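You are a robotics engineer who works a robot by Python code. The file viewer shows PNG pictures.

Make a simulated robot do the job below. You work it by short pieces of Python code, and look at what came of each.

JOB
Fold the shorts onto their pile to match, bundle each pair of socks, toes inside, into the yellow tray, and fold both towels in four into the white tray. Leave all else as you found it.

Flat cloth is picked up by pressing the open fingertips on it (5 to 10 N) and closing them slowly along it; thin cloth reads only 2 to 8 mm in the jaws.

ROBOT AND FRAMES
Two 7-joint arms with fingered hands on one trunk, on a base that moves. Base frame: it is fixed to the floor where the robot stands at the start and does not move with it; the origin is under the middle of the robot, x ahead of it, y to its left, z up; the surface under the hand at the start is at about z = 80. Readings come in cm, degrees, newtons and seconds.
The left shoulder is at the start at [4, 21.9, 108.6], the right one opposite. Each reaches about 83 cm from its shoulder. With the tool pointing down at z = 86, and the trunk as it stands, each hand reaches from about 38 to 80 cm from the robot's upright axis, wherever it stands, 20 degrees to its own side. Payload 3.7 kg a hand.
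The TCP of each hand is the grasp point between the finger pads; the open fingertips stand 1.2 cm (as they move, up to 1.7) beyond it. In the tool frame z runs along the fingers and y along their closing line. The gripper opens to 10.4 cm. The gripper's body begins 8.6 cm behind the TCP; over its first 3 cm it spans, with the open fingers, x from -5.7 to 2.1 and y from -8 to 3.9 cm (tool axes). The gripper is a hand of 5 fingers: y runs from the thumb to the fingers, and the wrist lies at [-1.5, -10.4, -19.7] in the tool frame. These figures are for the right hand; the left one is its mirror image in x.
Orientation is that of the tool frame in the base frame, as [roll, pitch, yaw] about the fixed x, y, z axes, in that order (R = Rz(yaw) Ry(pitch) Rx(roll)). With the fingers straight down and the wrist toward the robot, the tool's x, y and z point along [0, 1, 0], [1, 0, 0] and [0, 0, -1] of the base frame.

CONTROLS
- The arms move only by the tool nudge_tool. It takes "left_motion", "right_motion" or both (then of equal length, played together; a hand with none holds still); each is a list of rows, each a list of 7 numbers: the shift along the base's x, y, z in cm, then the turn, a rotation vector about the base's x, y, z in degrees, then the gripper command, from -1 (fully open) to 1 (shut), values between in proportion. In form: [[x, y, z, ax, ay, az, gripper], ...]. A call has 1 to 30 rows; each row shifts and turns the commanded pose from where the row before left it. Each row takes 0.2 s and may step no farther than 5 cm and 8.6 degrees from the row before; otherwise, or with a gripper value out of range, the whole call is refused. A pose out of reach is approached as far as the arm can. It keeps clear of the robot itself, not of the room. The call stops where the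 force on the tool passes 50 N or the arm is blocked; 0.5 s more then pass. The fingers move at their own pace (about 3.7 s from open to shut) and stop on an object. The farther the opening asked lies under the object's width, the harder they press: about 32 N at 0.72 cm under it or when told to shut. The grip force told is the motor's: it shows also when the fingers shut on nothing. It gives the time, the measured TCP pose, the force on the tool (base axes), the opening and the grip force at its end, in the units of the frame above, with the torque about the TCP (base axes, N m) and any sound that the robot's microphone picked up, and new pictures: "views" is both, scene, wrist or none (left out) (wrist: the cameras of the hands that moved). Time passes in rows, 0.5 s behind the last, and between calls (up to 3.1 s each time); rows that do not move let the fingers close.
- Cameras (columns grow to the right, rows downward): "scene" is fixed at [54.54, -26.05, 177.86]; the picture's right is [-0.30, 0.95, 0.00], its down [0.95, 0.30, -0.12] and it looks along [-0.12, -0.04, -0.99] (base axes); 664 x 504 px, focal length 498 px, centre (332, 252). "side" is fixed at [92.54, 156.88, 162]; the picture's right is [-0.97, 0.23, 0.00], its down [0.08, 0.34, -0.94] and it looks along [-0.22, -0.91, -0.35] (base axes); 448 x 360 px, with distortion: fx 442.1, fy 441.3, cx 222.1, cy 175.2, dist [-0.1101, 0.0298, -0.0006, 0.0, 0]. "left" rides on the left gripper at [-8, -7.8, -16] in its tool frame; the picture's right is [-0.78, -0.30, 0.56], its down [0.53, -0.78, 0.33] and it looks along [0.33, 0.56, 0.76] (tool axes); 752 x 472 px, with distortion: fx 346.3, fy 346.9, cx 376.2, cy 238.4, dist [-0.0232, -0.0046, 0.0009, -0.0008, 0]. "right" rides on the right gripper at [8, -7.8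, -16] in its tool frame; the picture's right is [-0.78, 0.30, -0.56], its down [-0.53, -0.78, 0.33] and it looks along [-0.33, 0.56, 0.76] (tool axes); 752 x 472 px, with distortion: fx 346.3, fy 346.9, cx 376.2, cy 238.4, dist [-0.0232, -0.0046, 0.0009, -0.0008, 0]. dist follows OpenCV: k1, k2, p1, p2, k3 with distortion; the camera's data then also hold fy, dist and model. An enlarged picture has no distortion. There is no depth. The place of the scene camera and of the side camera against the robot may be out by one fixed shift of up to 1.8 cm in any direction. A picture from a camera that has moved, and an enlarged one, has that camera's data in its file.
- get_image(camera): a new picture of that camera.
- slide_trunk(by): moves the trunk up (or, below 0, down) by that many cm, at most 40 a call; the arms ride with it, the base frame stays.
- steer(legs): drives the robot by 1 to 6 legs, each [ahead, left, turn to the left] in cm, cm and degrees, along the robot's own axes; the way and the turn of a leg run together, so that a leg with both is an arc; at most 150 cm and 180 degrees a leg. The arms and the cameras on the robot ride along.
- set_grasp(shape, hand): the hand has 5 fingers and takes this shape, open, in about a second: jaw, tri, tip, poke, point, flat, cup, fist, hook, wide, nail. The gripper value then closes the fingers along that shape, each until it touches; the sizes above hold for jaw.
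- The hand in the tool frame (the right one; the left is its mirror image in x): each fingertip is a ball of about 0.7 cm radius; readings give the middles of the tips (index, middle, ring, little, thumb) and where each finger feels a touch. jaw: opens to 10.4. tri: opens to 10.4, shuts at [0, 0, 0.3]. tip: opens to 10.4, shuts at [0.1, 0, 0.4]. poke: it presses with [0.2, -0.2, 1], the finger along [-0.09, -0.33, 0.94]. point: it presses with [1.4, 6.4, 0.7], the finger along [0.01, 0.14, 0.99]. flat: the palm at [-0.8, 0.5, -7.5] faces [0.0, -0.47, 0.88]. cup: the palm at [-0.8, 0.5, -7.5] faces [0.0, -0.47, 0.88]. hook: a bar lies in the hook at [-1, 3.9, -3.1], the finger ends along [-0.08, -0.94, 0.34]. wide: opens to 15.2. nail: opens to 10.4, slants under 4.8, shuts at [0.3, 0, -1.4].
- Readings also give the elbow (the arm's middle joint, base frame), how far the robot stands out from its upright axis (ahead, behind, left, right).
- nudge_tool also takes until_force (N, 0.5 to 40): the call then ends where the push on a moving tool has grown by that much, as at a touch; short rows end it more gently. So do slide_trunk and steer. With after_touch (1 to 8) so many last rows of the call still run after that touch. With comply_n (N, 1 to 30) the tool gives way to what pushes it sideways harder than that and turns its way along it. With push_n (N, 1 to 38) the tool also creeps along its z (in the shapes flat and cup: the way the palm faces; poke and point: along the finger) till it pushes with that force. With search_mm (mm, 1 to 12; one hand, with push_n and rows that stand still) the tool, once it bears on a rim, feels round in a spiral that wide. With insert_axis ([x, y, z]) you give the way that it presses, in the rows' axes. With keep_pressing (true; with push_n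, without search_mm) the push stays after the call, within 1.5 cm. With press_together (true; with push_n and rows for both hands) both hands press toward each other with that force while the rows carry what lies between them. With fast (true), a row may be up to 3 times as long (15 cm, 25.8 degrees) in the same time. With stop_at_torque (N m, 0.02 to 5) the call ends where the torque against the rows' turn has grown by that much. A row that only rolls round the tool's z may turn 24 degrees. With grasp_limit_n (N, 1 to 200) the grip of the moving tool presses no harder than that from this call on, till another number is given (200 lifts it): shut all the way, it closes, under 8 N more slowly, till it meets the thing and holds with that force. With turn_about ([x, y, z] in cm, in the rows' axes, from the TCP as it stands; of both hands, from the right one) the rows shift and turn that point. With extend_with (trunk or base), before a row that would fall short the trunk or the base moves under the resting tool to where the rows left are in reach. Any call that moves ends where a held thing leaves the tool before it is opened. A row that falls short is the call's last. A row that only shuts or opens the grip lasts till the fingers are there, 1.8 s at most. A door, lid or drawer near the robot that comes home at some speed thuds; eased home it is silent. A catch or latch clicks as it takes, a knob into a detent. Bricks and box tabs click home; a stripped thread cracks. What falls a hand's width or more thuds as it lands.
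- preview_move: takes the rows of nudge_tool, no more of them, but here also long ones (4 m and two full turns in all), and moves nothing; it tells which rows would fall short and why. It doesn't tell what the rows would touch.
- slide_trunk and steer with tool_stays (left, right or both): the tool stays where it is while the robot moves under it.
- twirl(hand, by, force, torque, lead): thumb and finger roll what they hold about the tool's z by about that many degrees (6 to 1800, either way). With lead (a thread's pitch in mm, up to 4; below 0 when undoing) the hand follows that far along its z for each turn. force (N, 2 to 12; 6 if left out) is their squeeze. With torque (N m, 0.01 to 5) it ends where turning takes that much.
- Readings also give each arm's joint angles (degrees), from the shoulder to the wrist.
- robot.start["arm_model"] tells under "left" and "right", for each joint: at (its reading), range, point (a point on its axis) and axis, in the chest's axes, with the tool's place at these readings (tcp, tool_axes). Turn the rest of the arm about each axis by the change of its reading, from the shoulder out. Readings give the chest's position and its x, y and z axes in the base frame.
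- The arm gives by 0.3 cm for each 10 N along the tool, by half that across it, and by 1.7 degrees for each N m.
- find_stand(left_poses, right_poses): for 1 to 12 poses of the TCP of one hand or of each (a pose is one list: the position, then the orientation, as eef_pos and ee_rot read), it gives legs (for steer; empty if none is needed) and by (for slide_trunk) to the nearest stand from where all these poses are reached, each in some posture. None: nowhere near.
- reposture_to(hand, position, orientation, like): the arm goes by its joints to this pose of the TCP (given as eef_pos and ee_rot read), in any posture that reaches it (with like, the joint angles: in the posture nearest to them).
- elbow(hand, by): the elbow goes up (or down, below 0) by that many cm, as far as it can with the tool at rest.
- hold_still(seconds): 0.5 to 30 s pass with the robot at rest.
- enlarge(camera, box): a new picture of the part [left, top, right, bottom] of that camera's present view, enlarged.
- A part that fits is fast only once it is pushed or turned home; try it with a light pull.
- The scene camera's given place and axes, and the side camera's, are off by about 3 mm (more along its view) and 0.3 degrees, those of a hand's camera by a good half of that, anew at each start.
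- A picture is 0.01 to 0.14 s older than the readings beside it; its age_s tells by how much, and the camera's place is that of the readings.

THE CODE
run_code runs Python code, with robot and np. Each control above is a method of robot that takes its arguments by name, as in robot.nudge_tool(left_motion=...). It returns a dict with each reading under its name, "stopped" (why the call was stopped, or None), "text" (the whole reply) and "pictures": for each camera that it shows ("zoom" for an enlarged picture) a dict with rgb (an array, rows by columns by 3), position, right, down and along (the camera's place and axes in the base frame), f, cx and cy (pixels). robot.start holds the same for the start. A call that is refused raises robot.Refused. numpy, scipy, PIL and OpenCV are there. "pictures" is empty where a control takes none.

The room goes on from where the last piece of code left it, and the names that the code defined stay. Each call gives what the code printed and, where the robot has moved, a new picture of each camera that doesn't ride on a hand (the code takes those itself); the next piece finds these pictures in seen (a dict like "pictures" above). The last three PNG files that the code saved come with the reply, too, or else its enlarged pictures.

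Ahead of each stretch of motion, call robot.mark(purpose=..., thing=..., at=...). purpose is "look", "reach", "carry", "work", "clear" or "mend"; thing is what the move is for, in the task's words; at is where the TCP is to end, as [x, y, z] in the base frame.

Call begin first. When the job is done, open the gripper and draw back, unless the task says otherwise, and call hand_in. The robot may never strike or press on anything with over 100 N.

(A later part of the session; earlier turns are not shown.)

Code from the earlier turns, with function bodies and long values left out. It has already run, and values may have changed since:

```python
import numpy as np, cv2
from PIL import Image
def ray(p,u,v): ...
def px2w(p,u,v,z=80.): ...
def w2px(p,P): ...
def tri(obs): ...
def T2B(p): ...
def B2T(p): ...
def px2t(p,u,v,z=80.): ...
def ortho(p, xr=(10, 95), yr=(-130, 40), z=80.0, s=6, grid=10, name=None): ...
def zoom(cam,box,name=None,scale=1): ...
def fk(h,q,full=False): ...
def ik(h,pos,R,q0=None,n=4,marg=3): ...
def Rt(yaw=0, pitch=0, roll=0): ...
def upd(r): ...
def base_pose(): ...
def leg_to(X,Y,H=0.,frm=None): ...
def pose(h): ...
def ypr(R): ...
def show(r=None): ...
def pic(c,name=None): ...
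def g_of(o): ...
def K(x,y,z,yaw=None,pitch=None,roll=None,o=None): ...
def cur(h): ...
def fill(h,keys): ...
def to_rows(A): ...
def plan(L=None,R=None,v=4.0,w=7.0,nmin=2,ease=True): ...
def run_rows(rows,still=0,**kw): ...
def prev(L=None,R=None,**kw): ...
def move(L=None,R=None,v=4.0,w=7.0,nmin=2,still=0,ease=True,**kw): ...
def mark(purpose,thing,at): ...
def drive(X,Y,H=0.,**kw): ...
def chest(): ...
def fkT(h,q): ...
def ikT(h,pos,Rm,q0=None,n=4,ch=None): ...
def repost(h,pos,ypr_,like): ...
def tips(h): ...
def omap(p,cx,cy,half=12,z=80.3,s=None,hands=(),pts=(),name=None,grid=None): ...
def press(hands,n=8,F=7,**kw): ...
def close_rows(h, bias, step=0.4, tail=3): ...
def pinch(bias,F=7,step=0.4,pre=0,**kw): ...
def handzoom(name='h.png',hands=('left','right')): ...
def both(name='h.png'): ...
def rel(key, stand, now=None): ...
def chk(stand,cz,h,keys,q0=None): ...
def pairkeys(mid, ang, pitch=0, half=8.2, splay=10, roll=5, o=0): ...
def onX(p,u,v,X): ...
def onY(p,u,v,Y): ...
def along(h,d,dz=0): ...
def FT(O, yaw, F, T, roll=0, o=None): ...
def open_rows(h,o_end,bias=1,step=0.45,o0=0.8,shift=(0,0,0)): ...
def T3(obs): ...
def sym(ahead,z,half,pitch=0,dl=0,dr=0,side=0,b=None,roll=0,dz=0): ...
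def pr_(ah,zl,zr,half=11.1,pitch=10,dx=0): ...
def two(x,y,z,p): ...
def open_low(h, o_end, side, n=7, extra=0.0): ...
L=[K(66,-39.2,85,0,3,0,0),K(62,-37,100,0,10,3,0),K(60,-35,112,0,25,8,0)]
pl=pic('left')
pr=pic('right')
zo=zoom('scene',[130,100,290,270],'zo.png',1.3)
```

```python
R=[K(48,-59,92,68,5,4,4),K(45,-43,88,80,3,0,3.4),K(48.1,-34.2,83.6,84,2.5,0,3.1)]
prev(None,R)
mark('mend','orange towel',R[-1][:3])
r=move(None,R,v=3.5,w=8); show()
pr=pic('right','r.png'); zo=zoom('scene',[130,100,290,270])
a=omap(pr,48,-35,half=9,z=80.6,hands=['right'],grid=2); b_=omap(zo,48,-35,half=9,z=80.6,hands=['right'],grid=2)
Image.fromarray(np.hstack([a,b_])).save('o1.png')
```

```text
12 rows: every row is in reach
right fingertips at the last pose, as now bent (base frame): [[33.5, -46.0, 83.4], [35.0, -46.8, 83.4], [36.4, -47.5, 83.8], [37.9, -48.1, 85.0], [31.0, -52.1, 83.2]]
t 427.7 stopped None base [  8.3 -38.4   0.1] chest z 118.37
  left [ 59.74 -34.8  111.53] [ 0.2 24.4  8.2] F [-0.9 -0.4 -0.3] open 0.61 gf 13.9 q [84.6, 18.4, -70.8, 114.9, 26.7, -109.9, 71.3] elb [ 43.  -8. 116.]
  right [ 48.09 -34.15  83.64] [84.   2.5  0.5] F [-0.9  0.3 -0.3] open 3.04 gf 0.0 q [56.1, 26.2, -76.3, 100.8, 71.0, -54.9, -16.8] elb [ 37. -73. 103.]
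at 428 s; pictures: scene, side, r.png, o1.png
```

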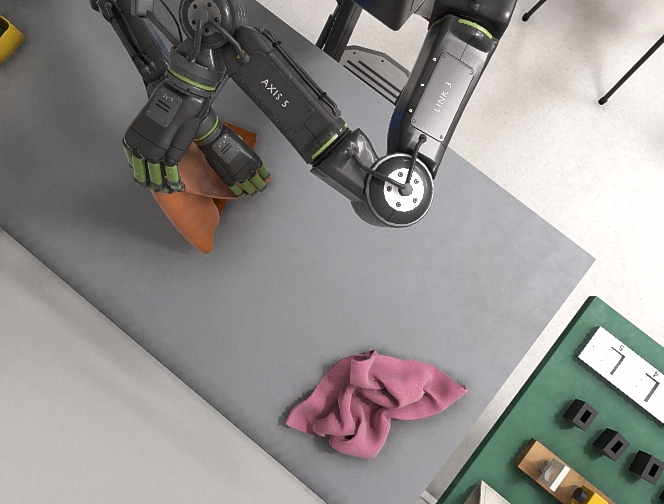

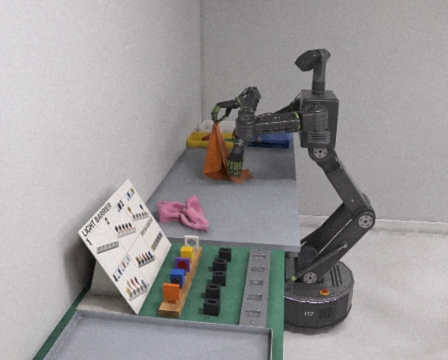

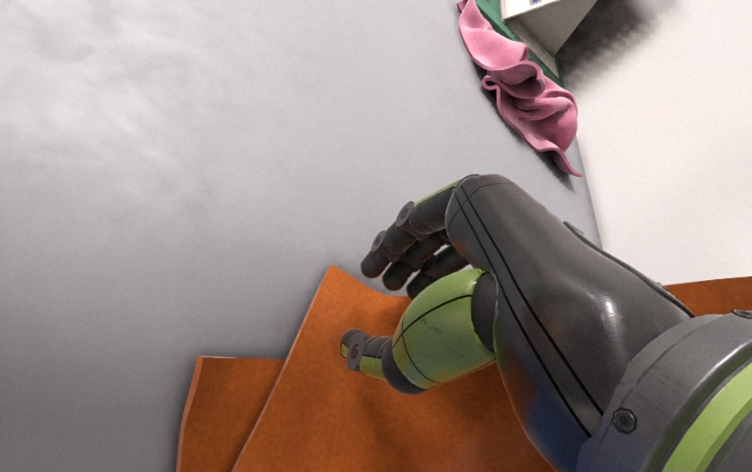

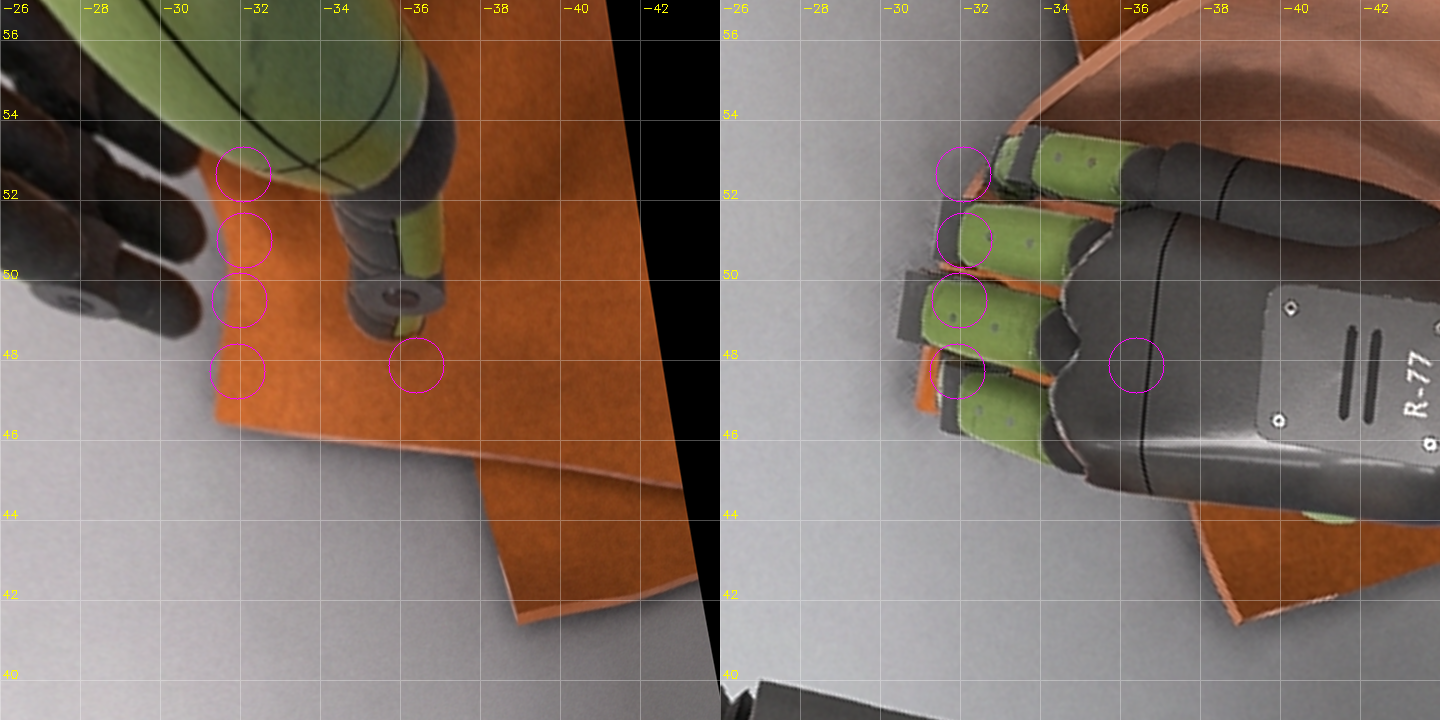

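```python
mark('mend','orange towel',[48,-35.7,81.3])
r=move(None,[K(48.1,-34.5,82.0,84,2.5,0,3.1)],v=1.5,ease=False)
r=pinch({'right':1},F=7,step=0.35,pre=5,grasp_limit_n=14); show()
zr=zoom('right',[220,190,480,440],'zr.png',1.2)
b=base_pose()
chk(b,118.4,'right',[K(38,-42,108,105,0,0),K(38,-42,108,95,-10,0),K(40,-55,92,105,0,0),K(37,-36,82,105,0,0)],[56,26,-76,100,71,-55,-17])
chk(b,118.4,'left',[K(67,-30,108,20,10,0),K(70,-44,92,20,0,0),K(67,-25,82,20,0,0)],[84,18,-70,114,26,-109,71])
```

```text
t 432.5 stopped None base [  8.3 -38.4   0.1] chest z 118.38
  left [ 59.74 -34.76 111.52] [ 0.2 24.4  8.1] F [-1.2 -0.3 -0.5] open 0.61 gf 14.1 q [84.6, 18.4, -70.8, 114.8, 26.7, -109.8, 71.2] elb [ 43.  -8. 116.]
  right [ 48.09 -35.5   80.99] [84.1  3.1 -0.4] F [-1.6  1.9  8.7] open 0.66 gf 14.0 q [53.1, 28.2, -76.9, 99.8, 70.2, -51.5, -20.8] elb [ 36. -74. 101.]
right [38, -42, 108, 105, 0, 0] err 0.0 [ 75.  35. -53. 123. 107. -85. -16.] elb [ 39. -77. 113.]
right [38, -42, 108, 95, -10, 0] err 0.0 [ 82.  31. -58. 125. 101. -89.  -0.] elb [ 40. -75. 116.]
right [40, -55, 92, 105, 0, 0] err 0.0 [ 53.  63. -61. 122. 104. -72. -54.] elb [ 26. -87. 110.]
right [37, -36, 82, 105, 0, 0] err 0.0 [ 49.  30. -77. 114.  71. -62. -30.] elb [ 34. -74. 100.]
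left [67, -30, 108, 20, 10, 0] err 0.0 [  81.   17.  -64.   92.   32. -106.   73.] elb [ 43.  -8. 114.]
left [70, -44, 92, 20, 0, 0] err 0.0 [ 77.  -8. -79.  52.  36. -84.  79.] elb [ 43. -22. 112.]
left [67, -25, 82, 20, 0, 0] err 0.0 [ 65.  26. -83.  82.  31. -76.  83.] elb [ 39.  -4. 106.]
at 433 s; pictures: scene, side, zr.png
```

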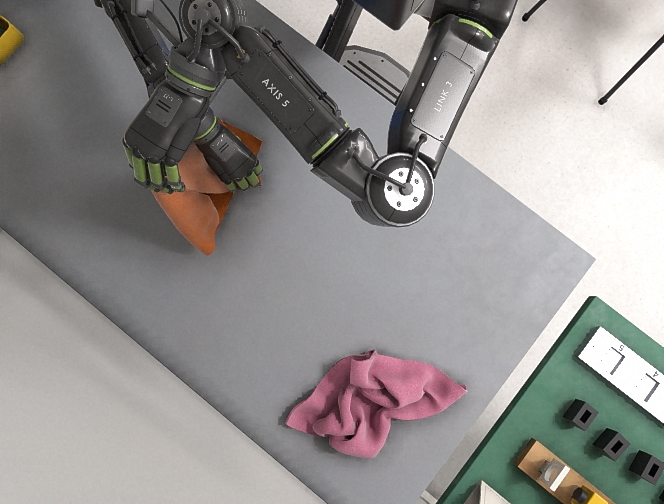

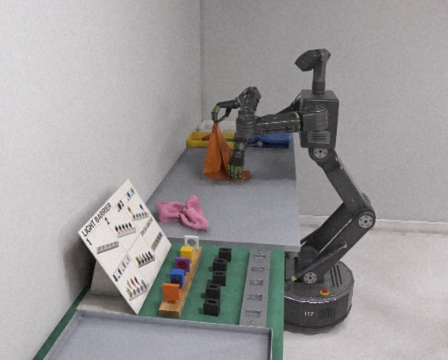

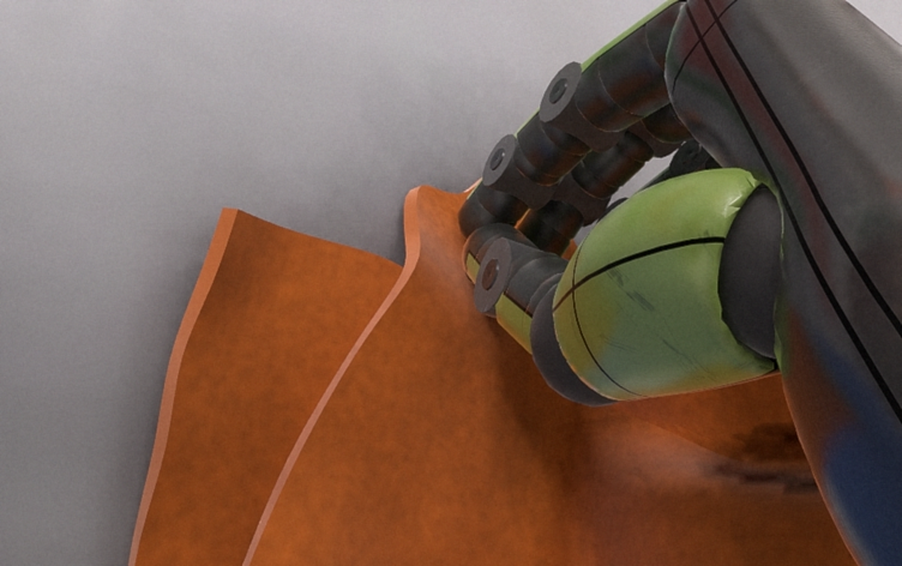

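```python
mark('mend','orange towel',[38,-40,107])
r=move(None,[K(47.6,-35.6,83,85,2,0,0),K(46,-36,87,87,1,0,0)],v=1.5,still=1); show(); print(tips('right').round(2))
zr=zoom('right',[200,170,500,472],'zr.png',1.2)
zs2=zoom('side',[195,140,262,192],'zs.png',2.2)
```

```text
t 434.1 stopped None base [  8.3 -38.4   0.1] chest z 118.36
  left [ 59.77 -34.78 111.51] [ 0.2 24.4  8.2] F [-0.9 -0.5 -0.4] open 0.61 gf 13.7 q [84.6, 18.4, -70.8, 114.9, 26.7, -109.9, 71.3] elb [ 43.  -8. 116.]
  right [ 45.89 -36.24  86.57] [86.8  0.6  0.1] F [-0.8  0.3 -0.2] open 0.53 gf 13.6 q [58.3, 29.9, -75.1, 108.7, 72.7, -59.9, -15.1] elb [ 37. -74. 104.]
[[ 45.43 -35.42  86.26]
 [ 47.11 -35.55  86.29]
 [ 48.64 -35.93  86.62]
 [ 50.24 -35.98  87.75]
 [ 45.79 -36.28  86.65]]
at 434 s; pictures: scene, side, zr.png, zs.png
```

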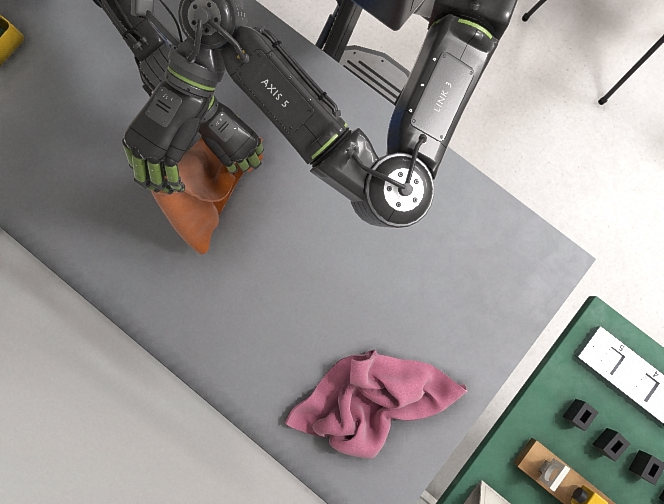

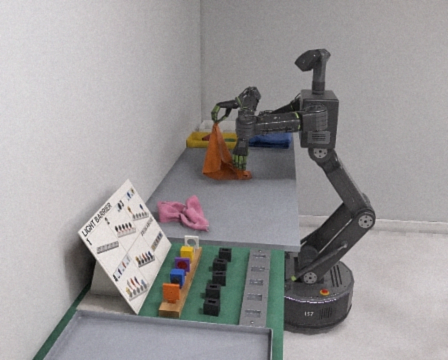

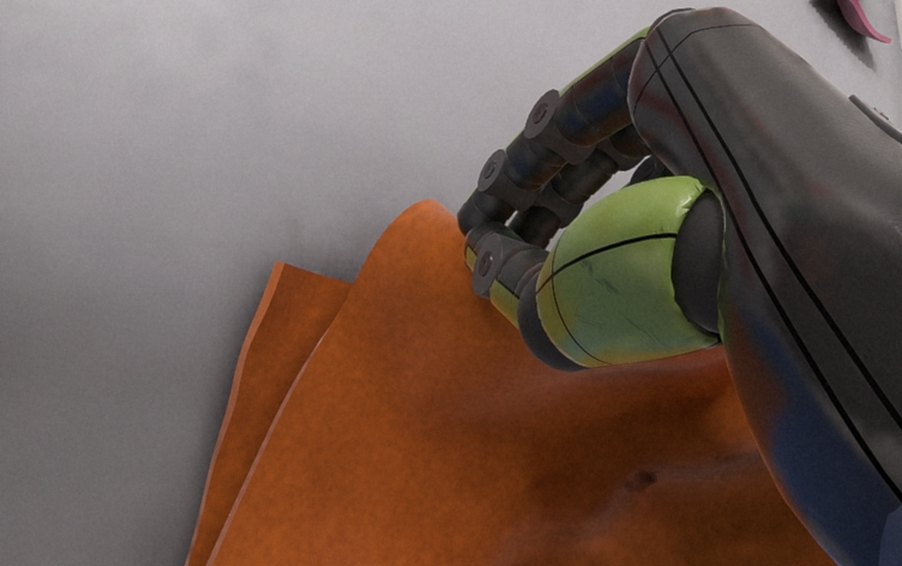

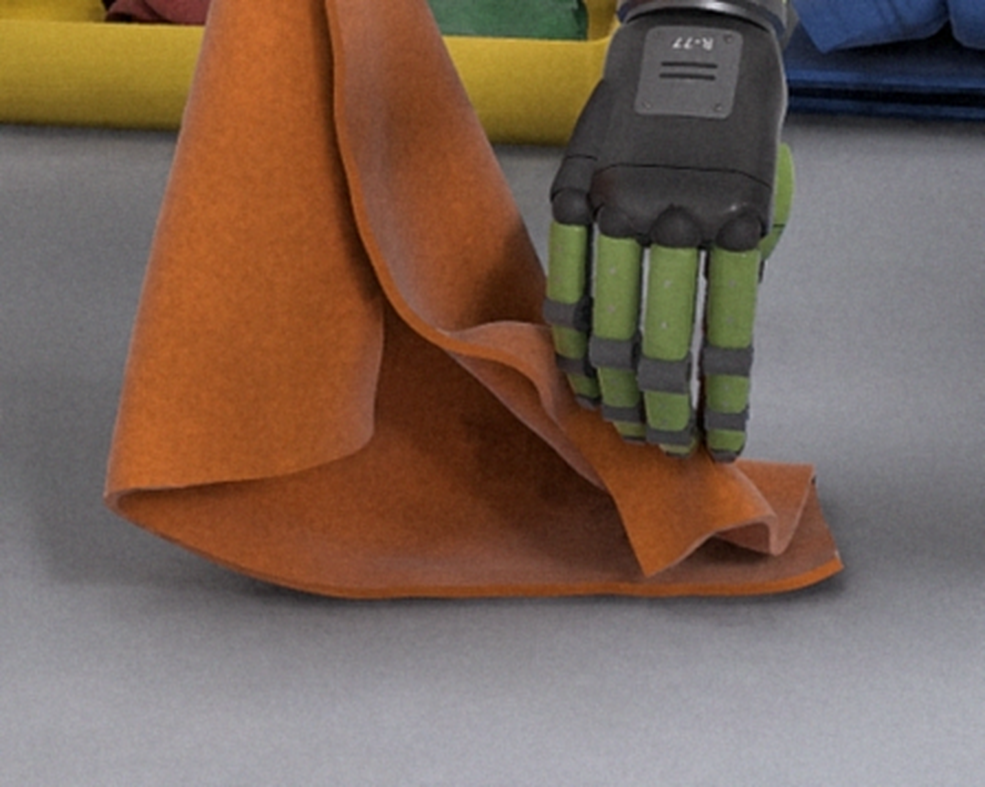

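```python
L=[K(63,-32,111,8,18,5,0),K(67,-29.5,110,17,10,3,0)]
R=[K(41,-37.5,98,96,-2,0,0),K(38,-38.3,108.5,106,-3,0,0)]
prev(L,R,v=2.5)
r=move(L,R,v=2.5,w=6,still=2); show()
zs2=zoom('side',[175,100,285,205],'zs.png',2.2)
pl=pic('left'); pr=pic('right'); Image.fromarray(np.vstack([pl['rgb'],pr['rgb']])).save('b.png')
```

```text
11 rows: every row is in reach
left fingertips at the last pose, as now bent (base frame): [[53.1, -52.4, 109.8], [52.8, -50.7, 109.9], [52.5, -49.1, 110.2], [52.5, -47.6, 111.5], [51.4, -51.9, 109.9]]
right fingertips at the last pose, as now bent (base frame): [[21.2, -48.6, 108.1], [22.8, -48.7, 108.1], [24.4, -49.3, 108.4], [26.0, -49.2, 109.6], [21.5, -49.5, 108.5]]
t 437.7 stopped None base [  8.3 -38.4   0.1] chest z 118.41
  left [ 66.91 -29.57 110.05] [17.1  9.9  2.7] F [-1.1 -0.2 -0.7] open 0.46 gf 14.1 q [83.6, 17.9, -63.6, 91.7, 34.1, -107.0, 68.5] elb [ 43.  -8. 116.]
  right [ 38.   -38.22 108.41] [106.1  -3.1   0.3] F [-0.5  0.2 -0.4] open 0.46 gf 14.0 q [82.5, 26.8, -60.3, 119.6, 105.0, -83.1, -11.8] elb [ 41. -73. 116.]
at 438 s; pictures: scene, side, zs.png, b.png
```

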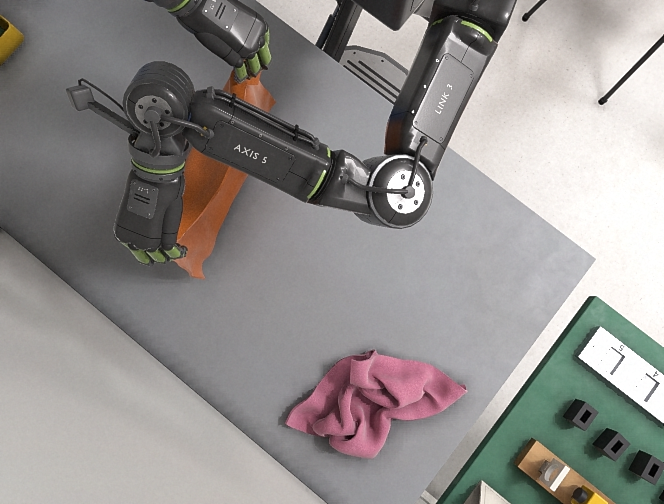

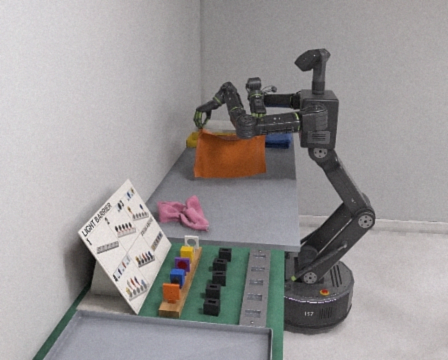

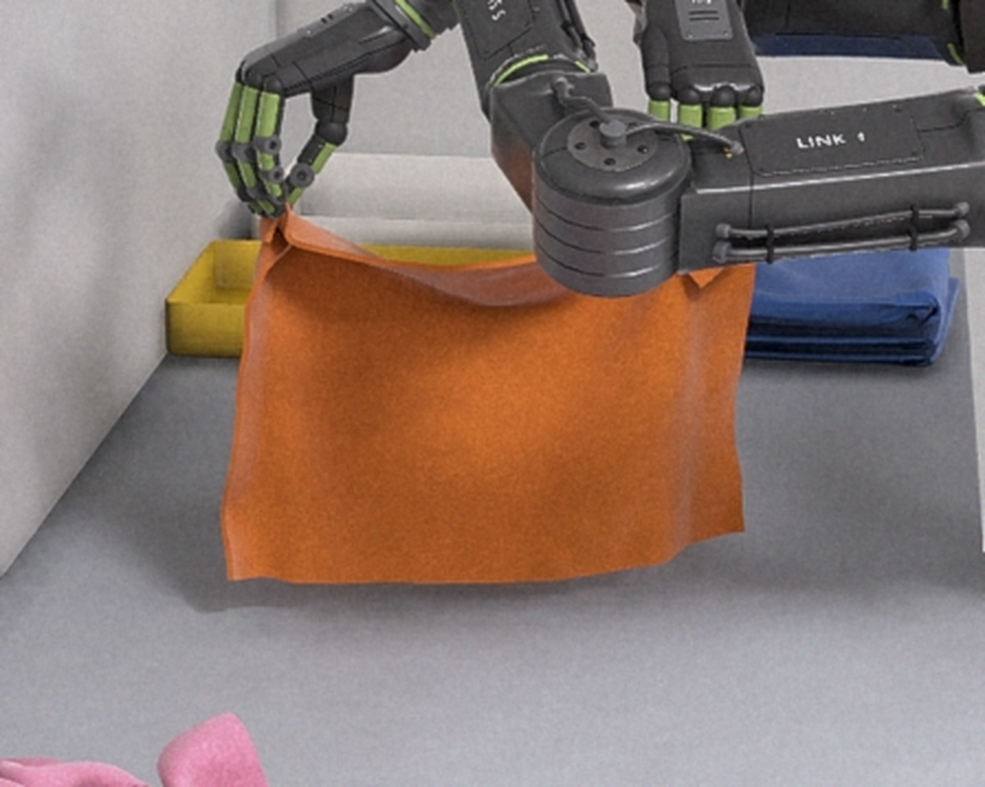

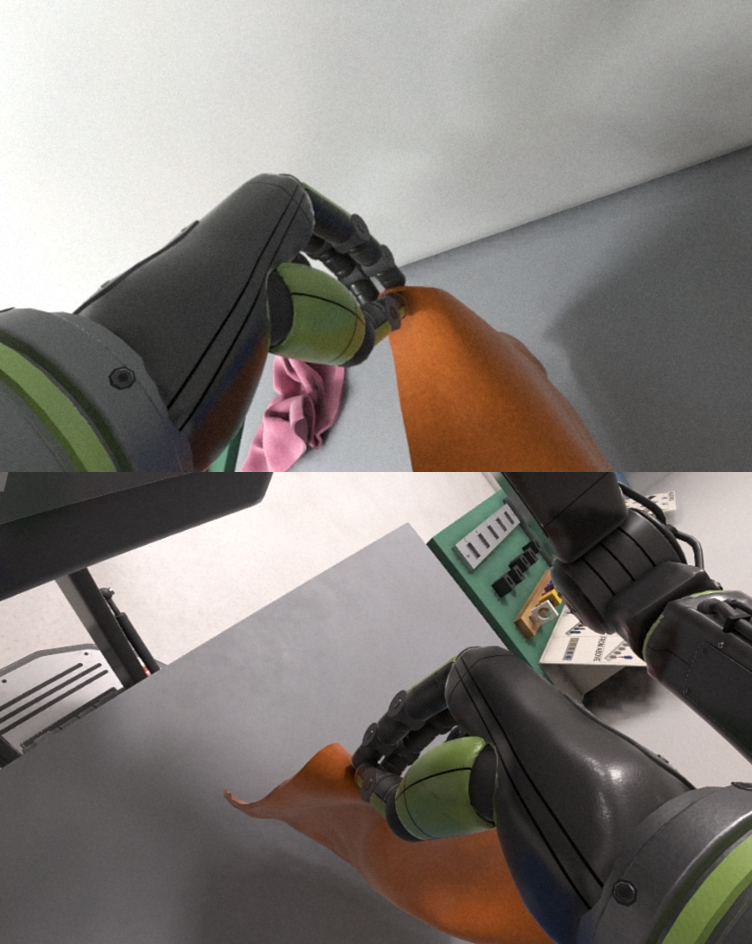

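```python
zo=zoom('scene',[160,60,300,295],'zo.png',1.5)
ps=pic('scene')
print('A',T3([(ps,202,278),(zs2,228/2.2,580/2.2)]))
print('D',T3([(pr,225,792-472),(zs2,745/2.2,531/2.2)]))
for u,v in [(400,583),(560,580),(670,560)]:
    print([onY(zs2,u/2.2,v/2.2,y).round(1) for y in (-31,-35)])
z1=zoom('side',[188,115,218,150],'z1.png',1.8)
```

```text
A (array([ 70.9, -28.2,  83. ]), array([0.52, 0.52]))
D (array([ 35.6, -39.4,  84.2]), array([1.08, 1.08]))
[array([ 60. , -31. ,  82.3]), array([ 60.5, -35. ,  80.8])]
[array([ 48.9, -31. ,  83.1]), array([ 49.3, -35. ,  81.6])]
[array([ 41.4, -31. ,  84.9]), array([ 41.7, -35. ,  83.4])]
at 439 s; pictures: zo.png, z1.png
```

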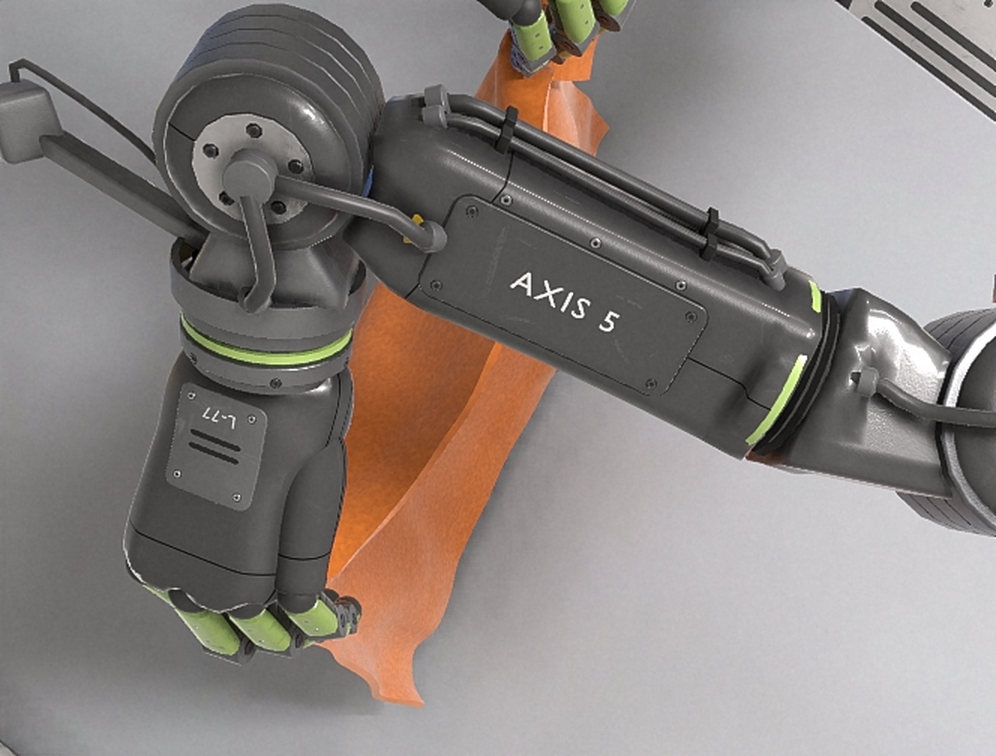

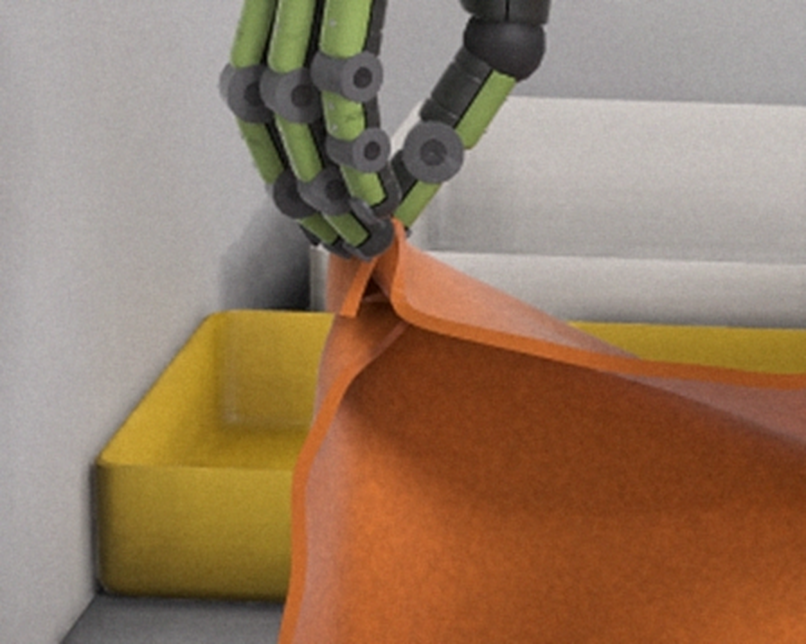

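```python
ang=np.radians(9); hv=np.array([np.cos(ang),np.sin(ang)]); nv=np.array([hv[1],-hv[0]])
M0=np.array([52.0,-31.0])
def hem(d,zl,zr,yl=25,pl_=12,pr_=0,half=15.45,dl=0,dr=0):
    a=M0+nv*(d+dl)+hv*half; c=M0+nv*(d+dr)-hv*half
    return K(*a,zl,yl,pl_,0,0),K(*c,zr,99,pr_,0,0)
ks=[hem(0,109.5,106.9,32,18,-2),hem(4.5,106.5,103.8,32,18,2),hem(12,99.8,97,28,14,4),hem(19,93,90.2,22,10,3)]
L=[k[0] for k in ks]; R=[k[1] for k in ks]
prev(L,R,v=2)
mark('work','orange towel',L[-1][:3])
r=move(L,R,v=2,w=6,still=1); show()
zs2=zoom('side',[180,120,280,205],'zs.png',2.2)
zo=zoom('scene',[110,50,330,300]); omap(zo,53,-40,half=22,z=80.5,grid=2,s=18,name='o1.png')
pl=pic('left'); pr=pic('right'); Image.fromarray(np.vstack([pl['rgb'],pr['rgb']])).save('b.png')
```

```text
17 rows: every row is in reach
left fingertips at the last pose, as now bent (base frame): [[49.7, -70.2, 92.8], [49.4, -68.4, 92.8], [48.9, -66.8, 93.0], [48.8, -65.3, 94.2], [48.2, -69.7, 92.8]]
right fingertips at the last pose, as now bent (base frame): [[17.8, -62.2, 89.9], [19.4, -62.5, 89.9], [20.9, -63.2, 90.2], [22.5, -63.5, 91.4], [18.1, -63.1, 90.3]]
t 443.6 stopped None base [  8.3 -38.4   0.1] chest z 118.37
  left [ 70.34 -47.29  93.03] [21.9 10.2  0.1] F [-1.  -0.1 -0.2] open 0.45 gf 14.1 q [78.1, -13.1, -85.8, 50.6, 29.3, -85.1, 88.4] elb [ 42. -26. 112.]
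  right [ 39.7  -52.3   90.24] [99.   3.1 -0.2] F [-0.7  0.4 -0.4] open 0.46 gf 13.6 q [50.2, 61.1, -62.2, 124.8, 97.9, -63.8, -46.2] elb [ 26. -87. 108.]
at 444 s; pictures: scene, side, zs.png, o1.png, b.png
```

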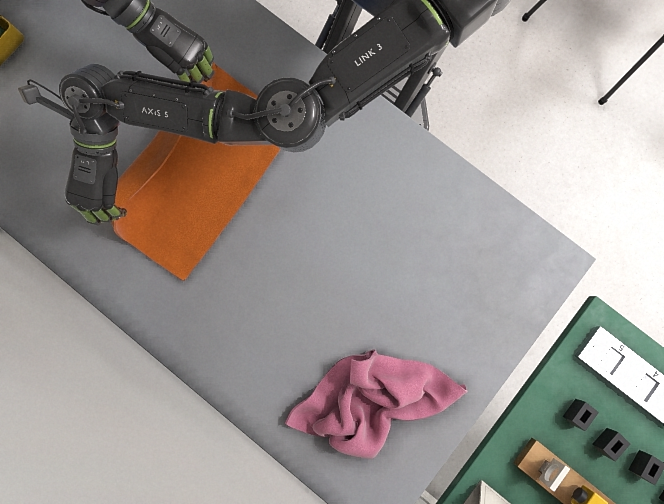

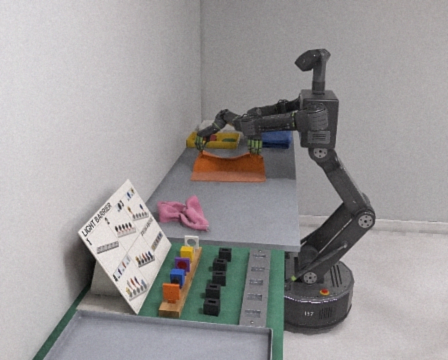

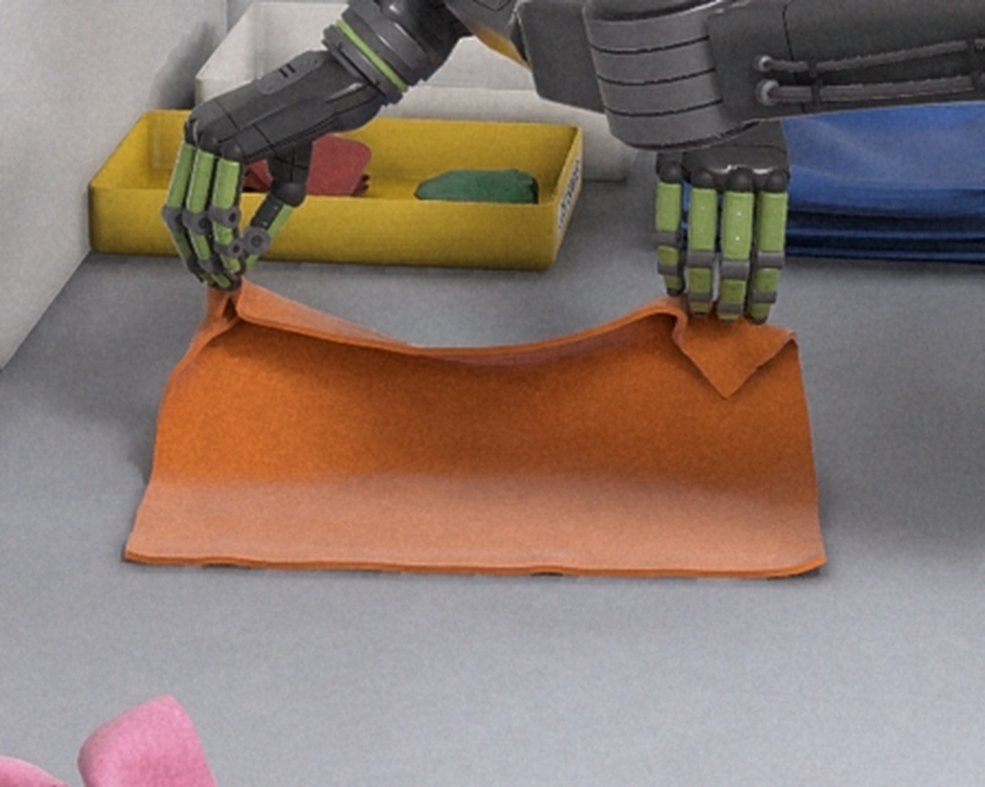

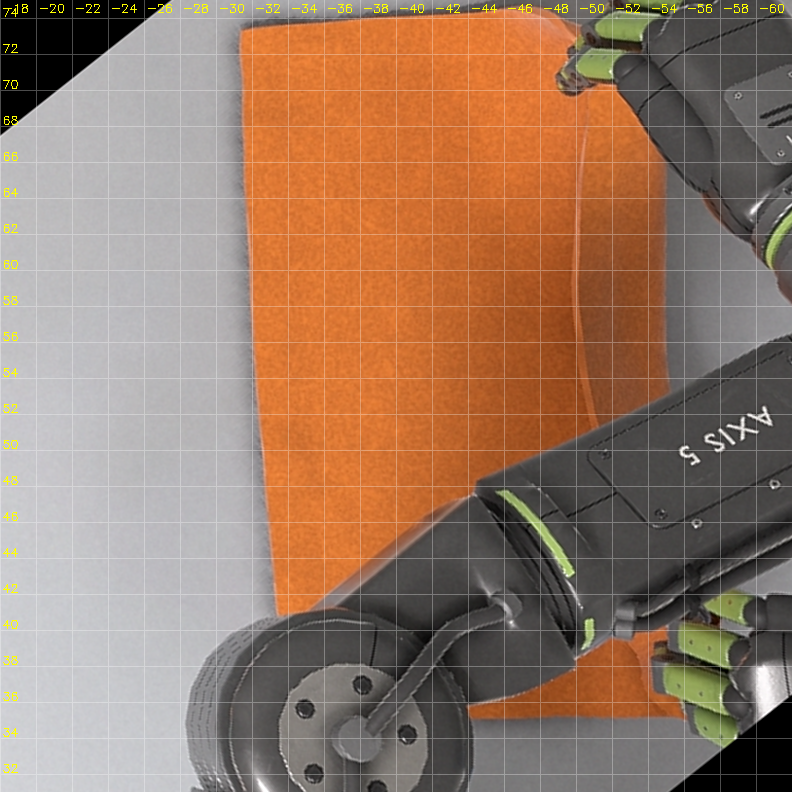

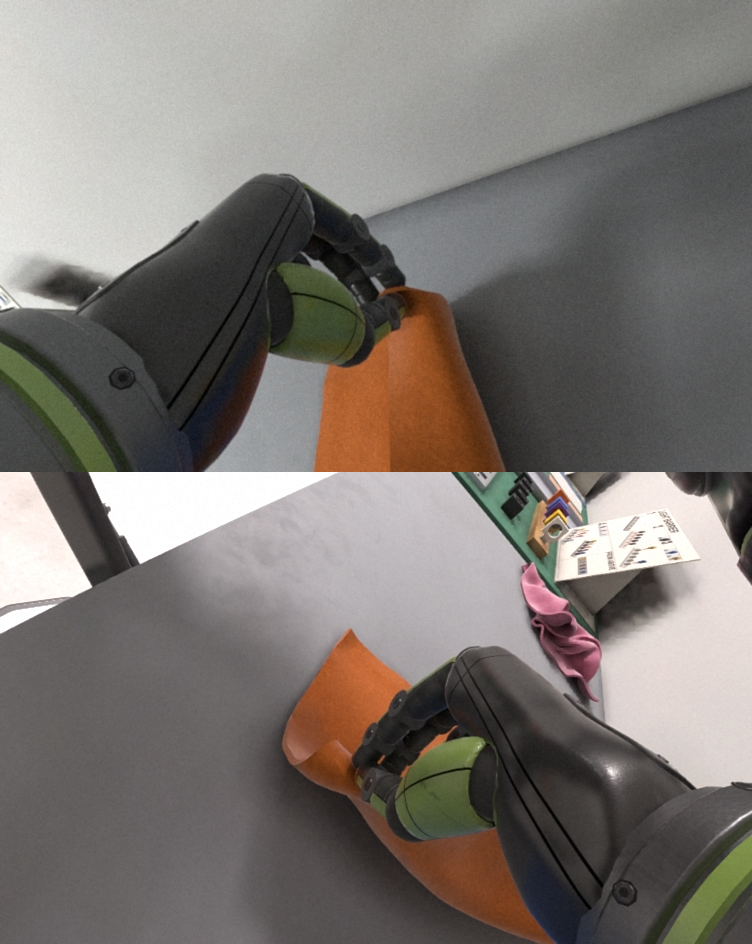

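```python
L=[K(69.9,-41,90.6,20,16,0,0),K(69.3,-35.8,86.5,16,25,0,0),K(69,-33.4,84.4,14,28,0,0)]
R=[K(39.3,-45.5,89.2,108,16,0,0),K(38.9,-40.3,86.7,120,30,0,0),K(38.7,-38.2,85.0,126,35,0,0)]
prev(L,R,v=1.6)
mark('work','orange towel',L[-1][:3])
r=move(L,R,v=1.6,w=6,still=1); show()
zs2=zoom('side',[180,135,280,205],'zs.png',2.4)
zo=zoom('scene',[110,50,330,300]); omap(zo,53,-40,half=22,z=80.7,grid=2,s=18,name='o1.png')
pl=pic('left'); pr=pic('right'); Image.fromarray(np.vstack([pl['rgb'],pr['rgb']])).save('b.png')
```

```text
12 rows: every row is in reach
left fingertips at the last pose, as now bent (base frame): [[53.4, -56.9, 84.5], [53.3, -55.1, 84.5], [53.0, -53.4, 84.5], [52.7, -51.9, 85.6], [52.0, -56.2, 84.1]]
right fingertips at the last pose, as now bent (base frame): [[21.6, -49.0, 85.1], [23.2, -48.5, 85.2], [24.9, -48.5, 85.2], [26.6, -48.7, 86.3], [22.3, -49.7, 85.0]]
t 446.6 stopped None base [  8.3 -38.4   0.1] chest z 118.29
  left [ 68.97 -33.48  84.36] [13.9 27.9  0.1] F [-1.  -0.2 -0.2] open 0.45 gf 14.0 q [69.7, 14.4, -102.4, 83.6, 4.7, -80.6, 106.5] elb [ 41. -10. 107.]
  right [ 38.77 -38.17  85.03] [126.1  34.8   0. ] F [-0.8  0.2 -0.3] open 0.46 gf 13.6 q [41.8, 30.5, -63.4, 89.9, 121.6, -75.5, -87.7] elb [ 32. -75.  98.]
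at 447 s; pictures: scene, side, zs.png, o1.png, b.png
```

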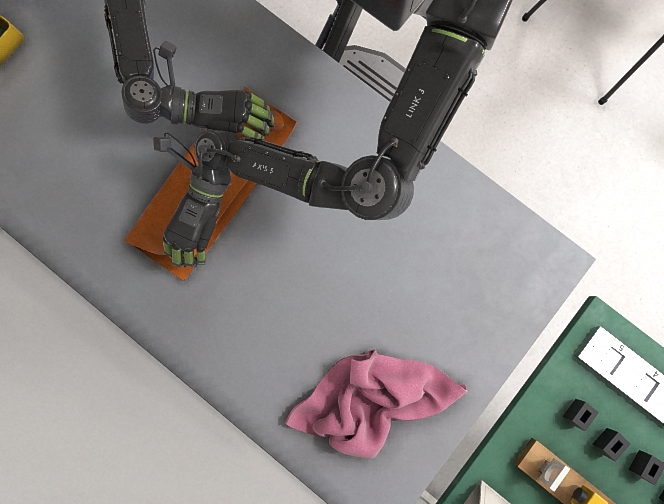

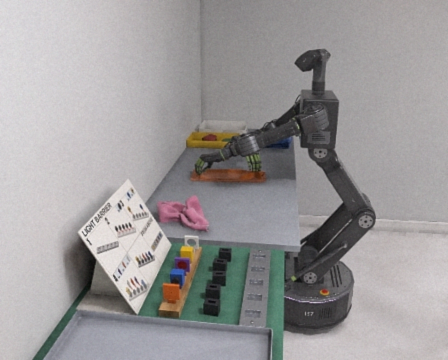

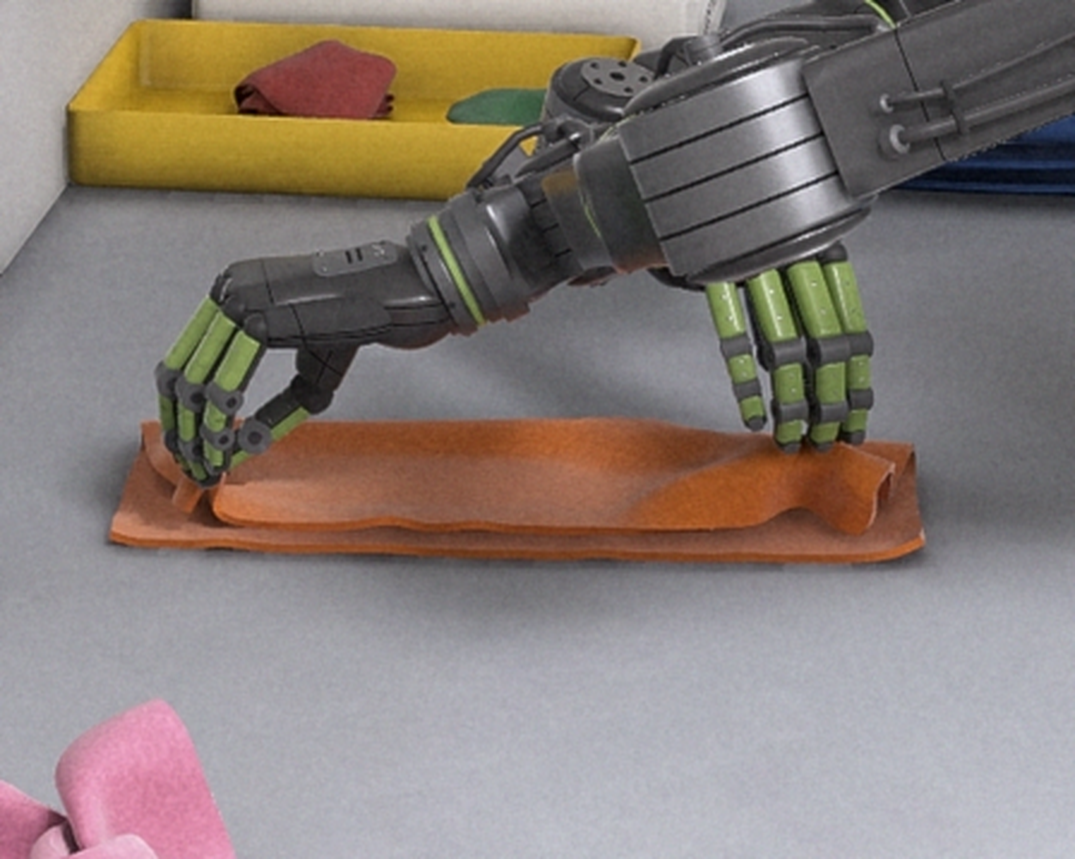

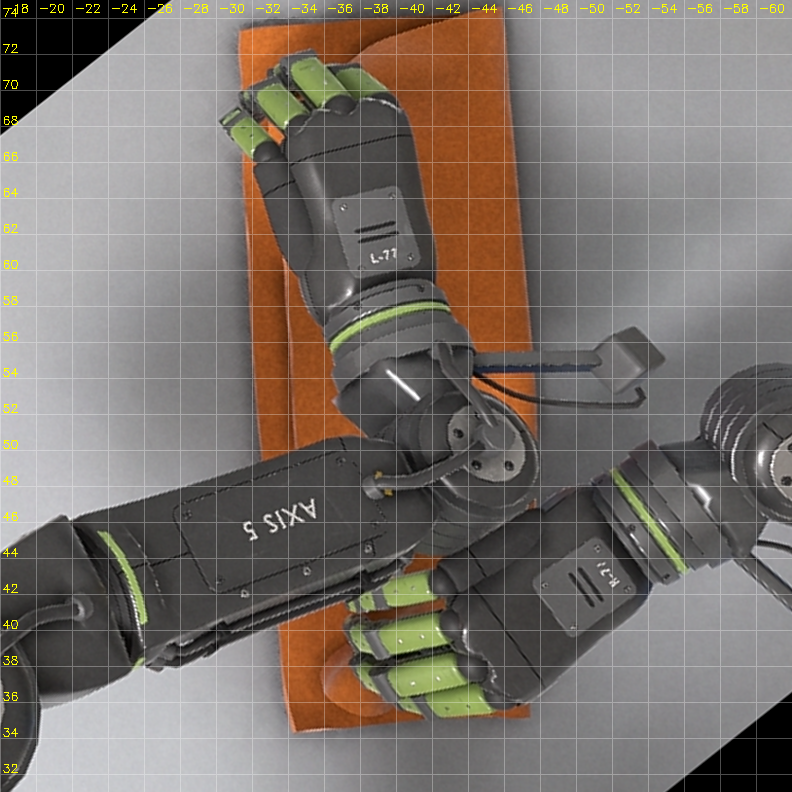

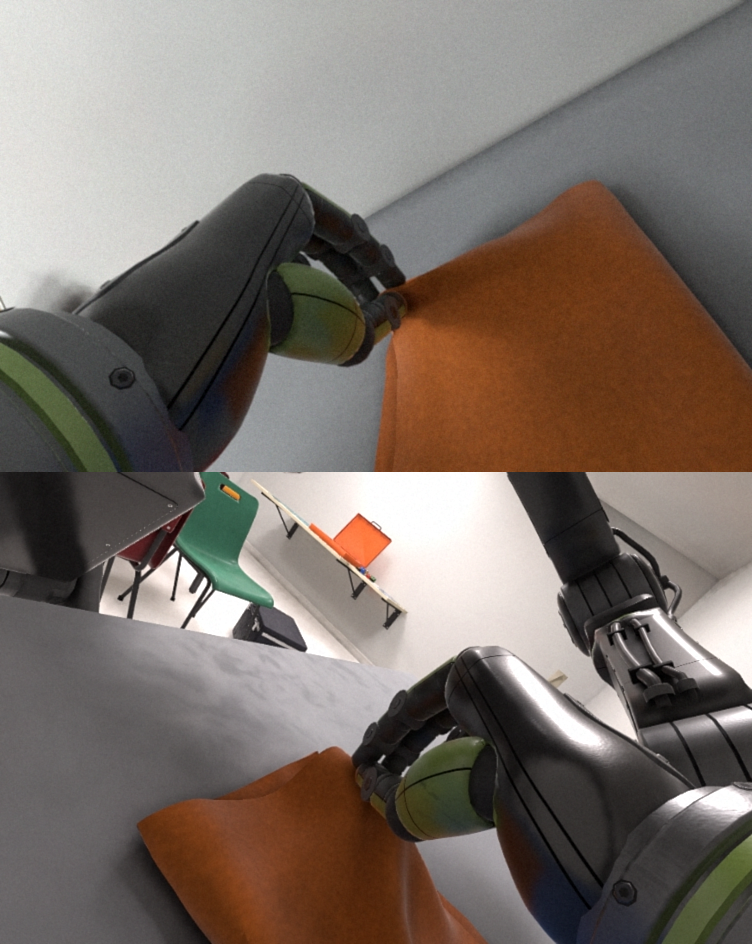

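```python
z1=zoom('side',[243,166,271,186],'z1.png',2)
z2=zoom('side',[187,166,215,186],'z2.png',2)
z3=zoom('right',[130,250,420,400],'z3.png',1.3)
```

```text
at 447 s; pictures: z1.png, z2.png, z3.png
```

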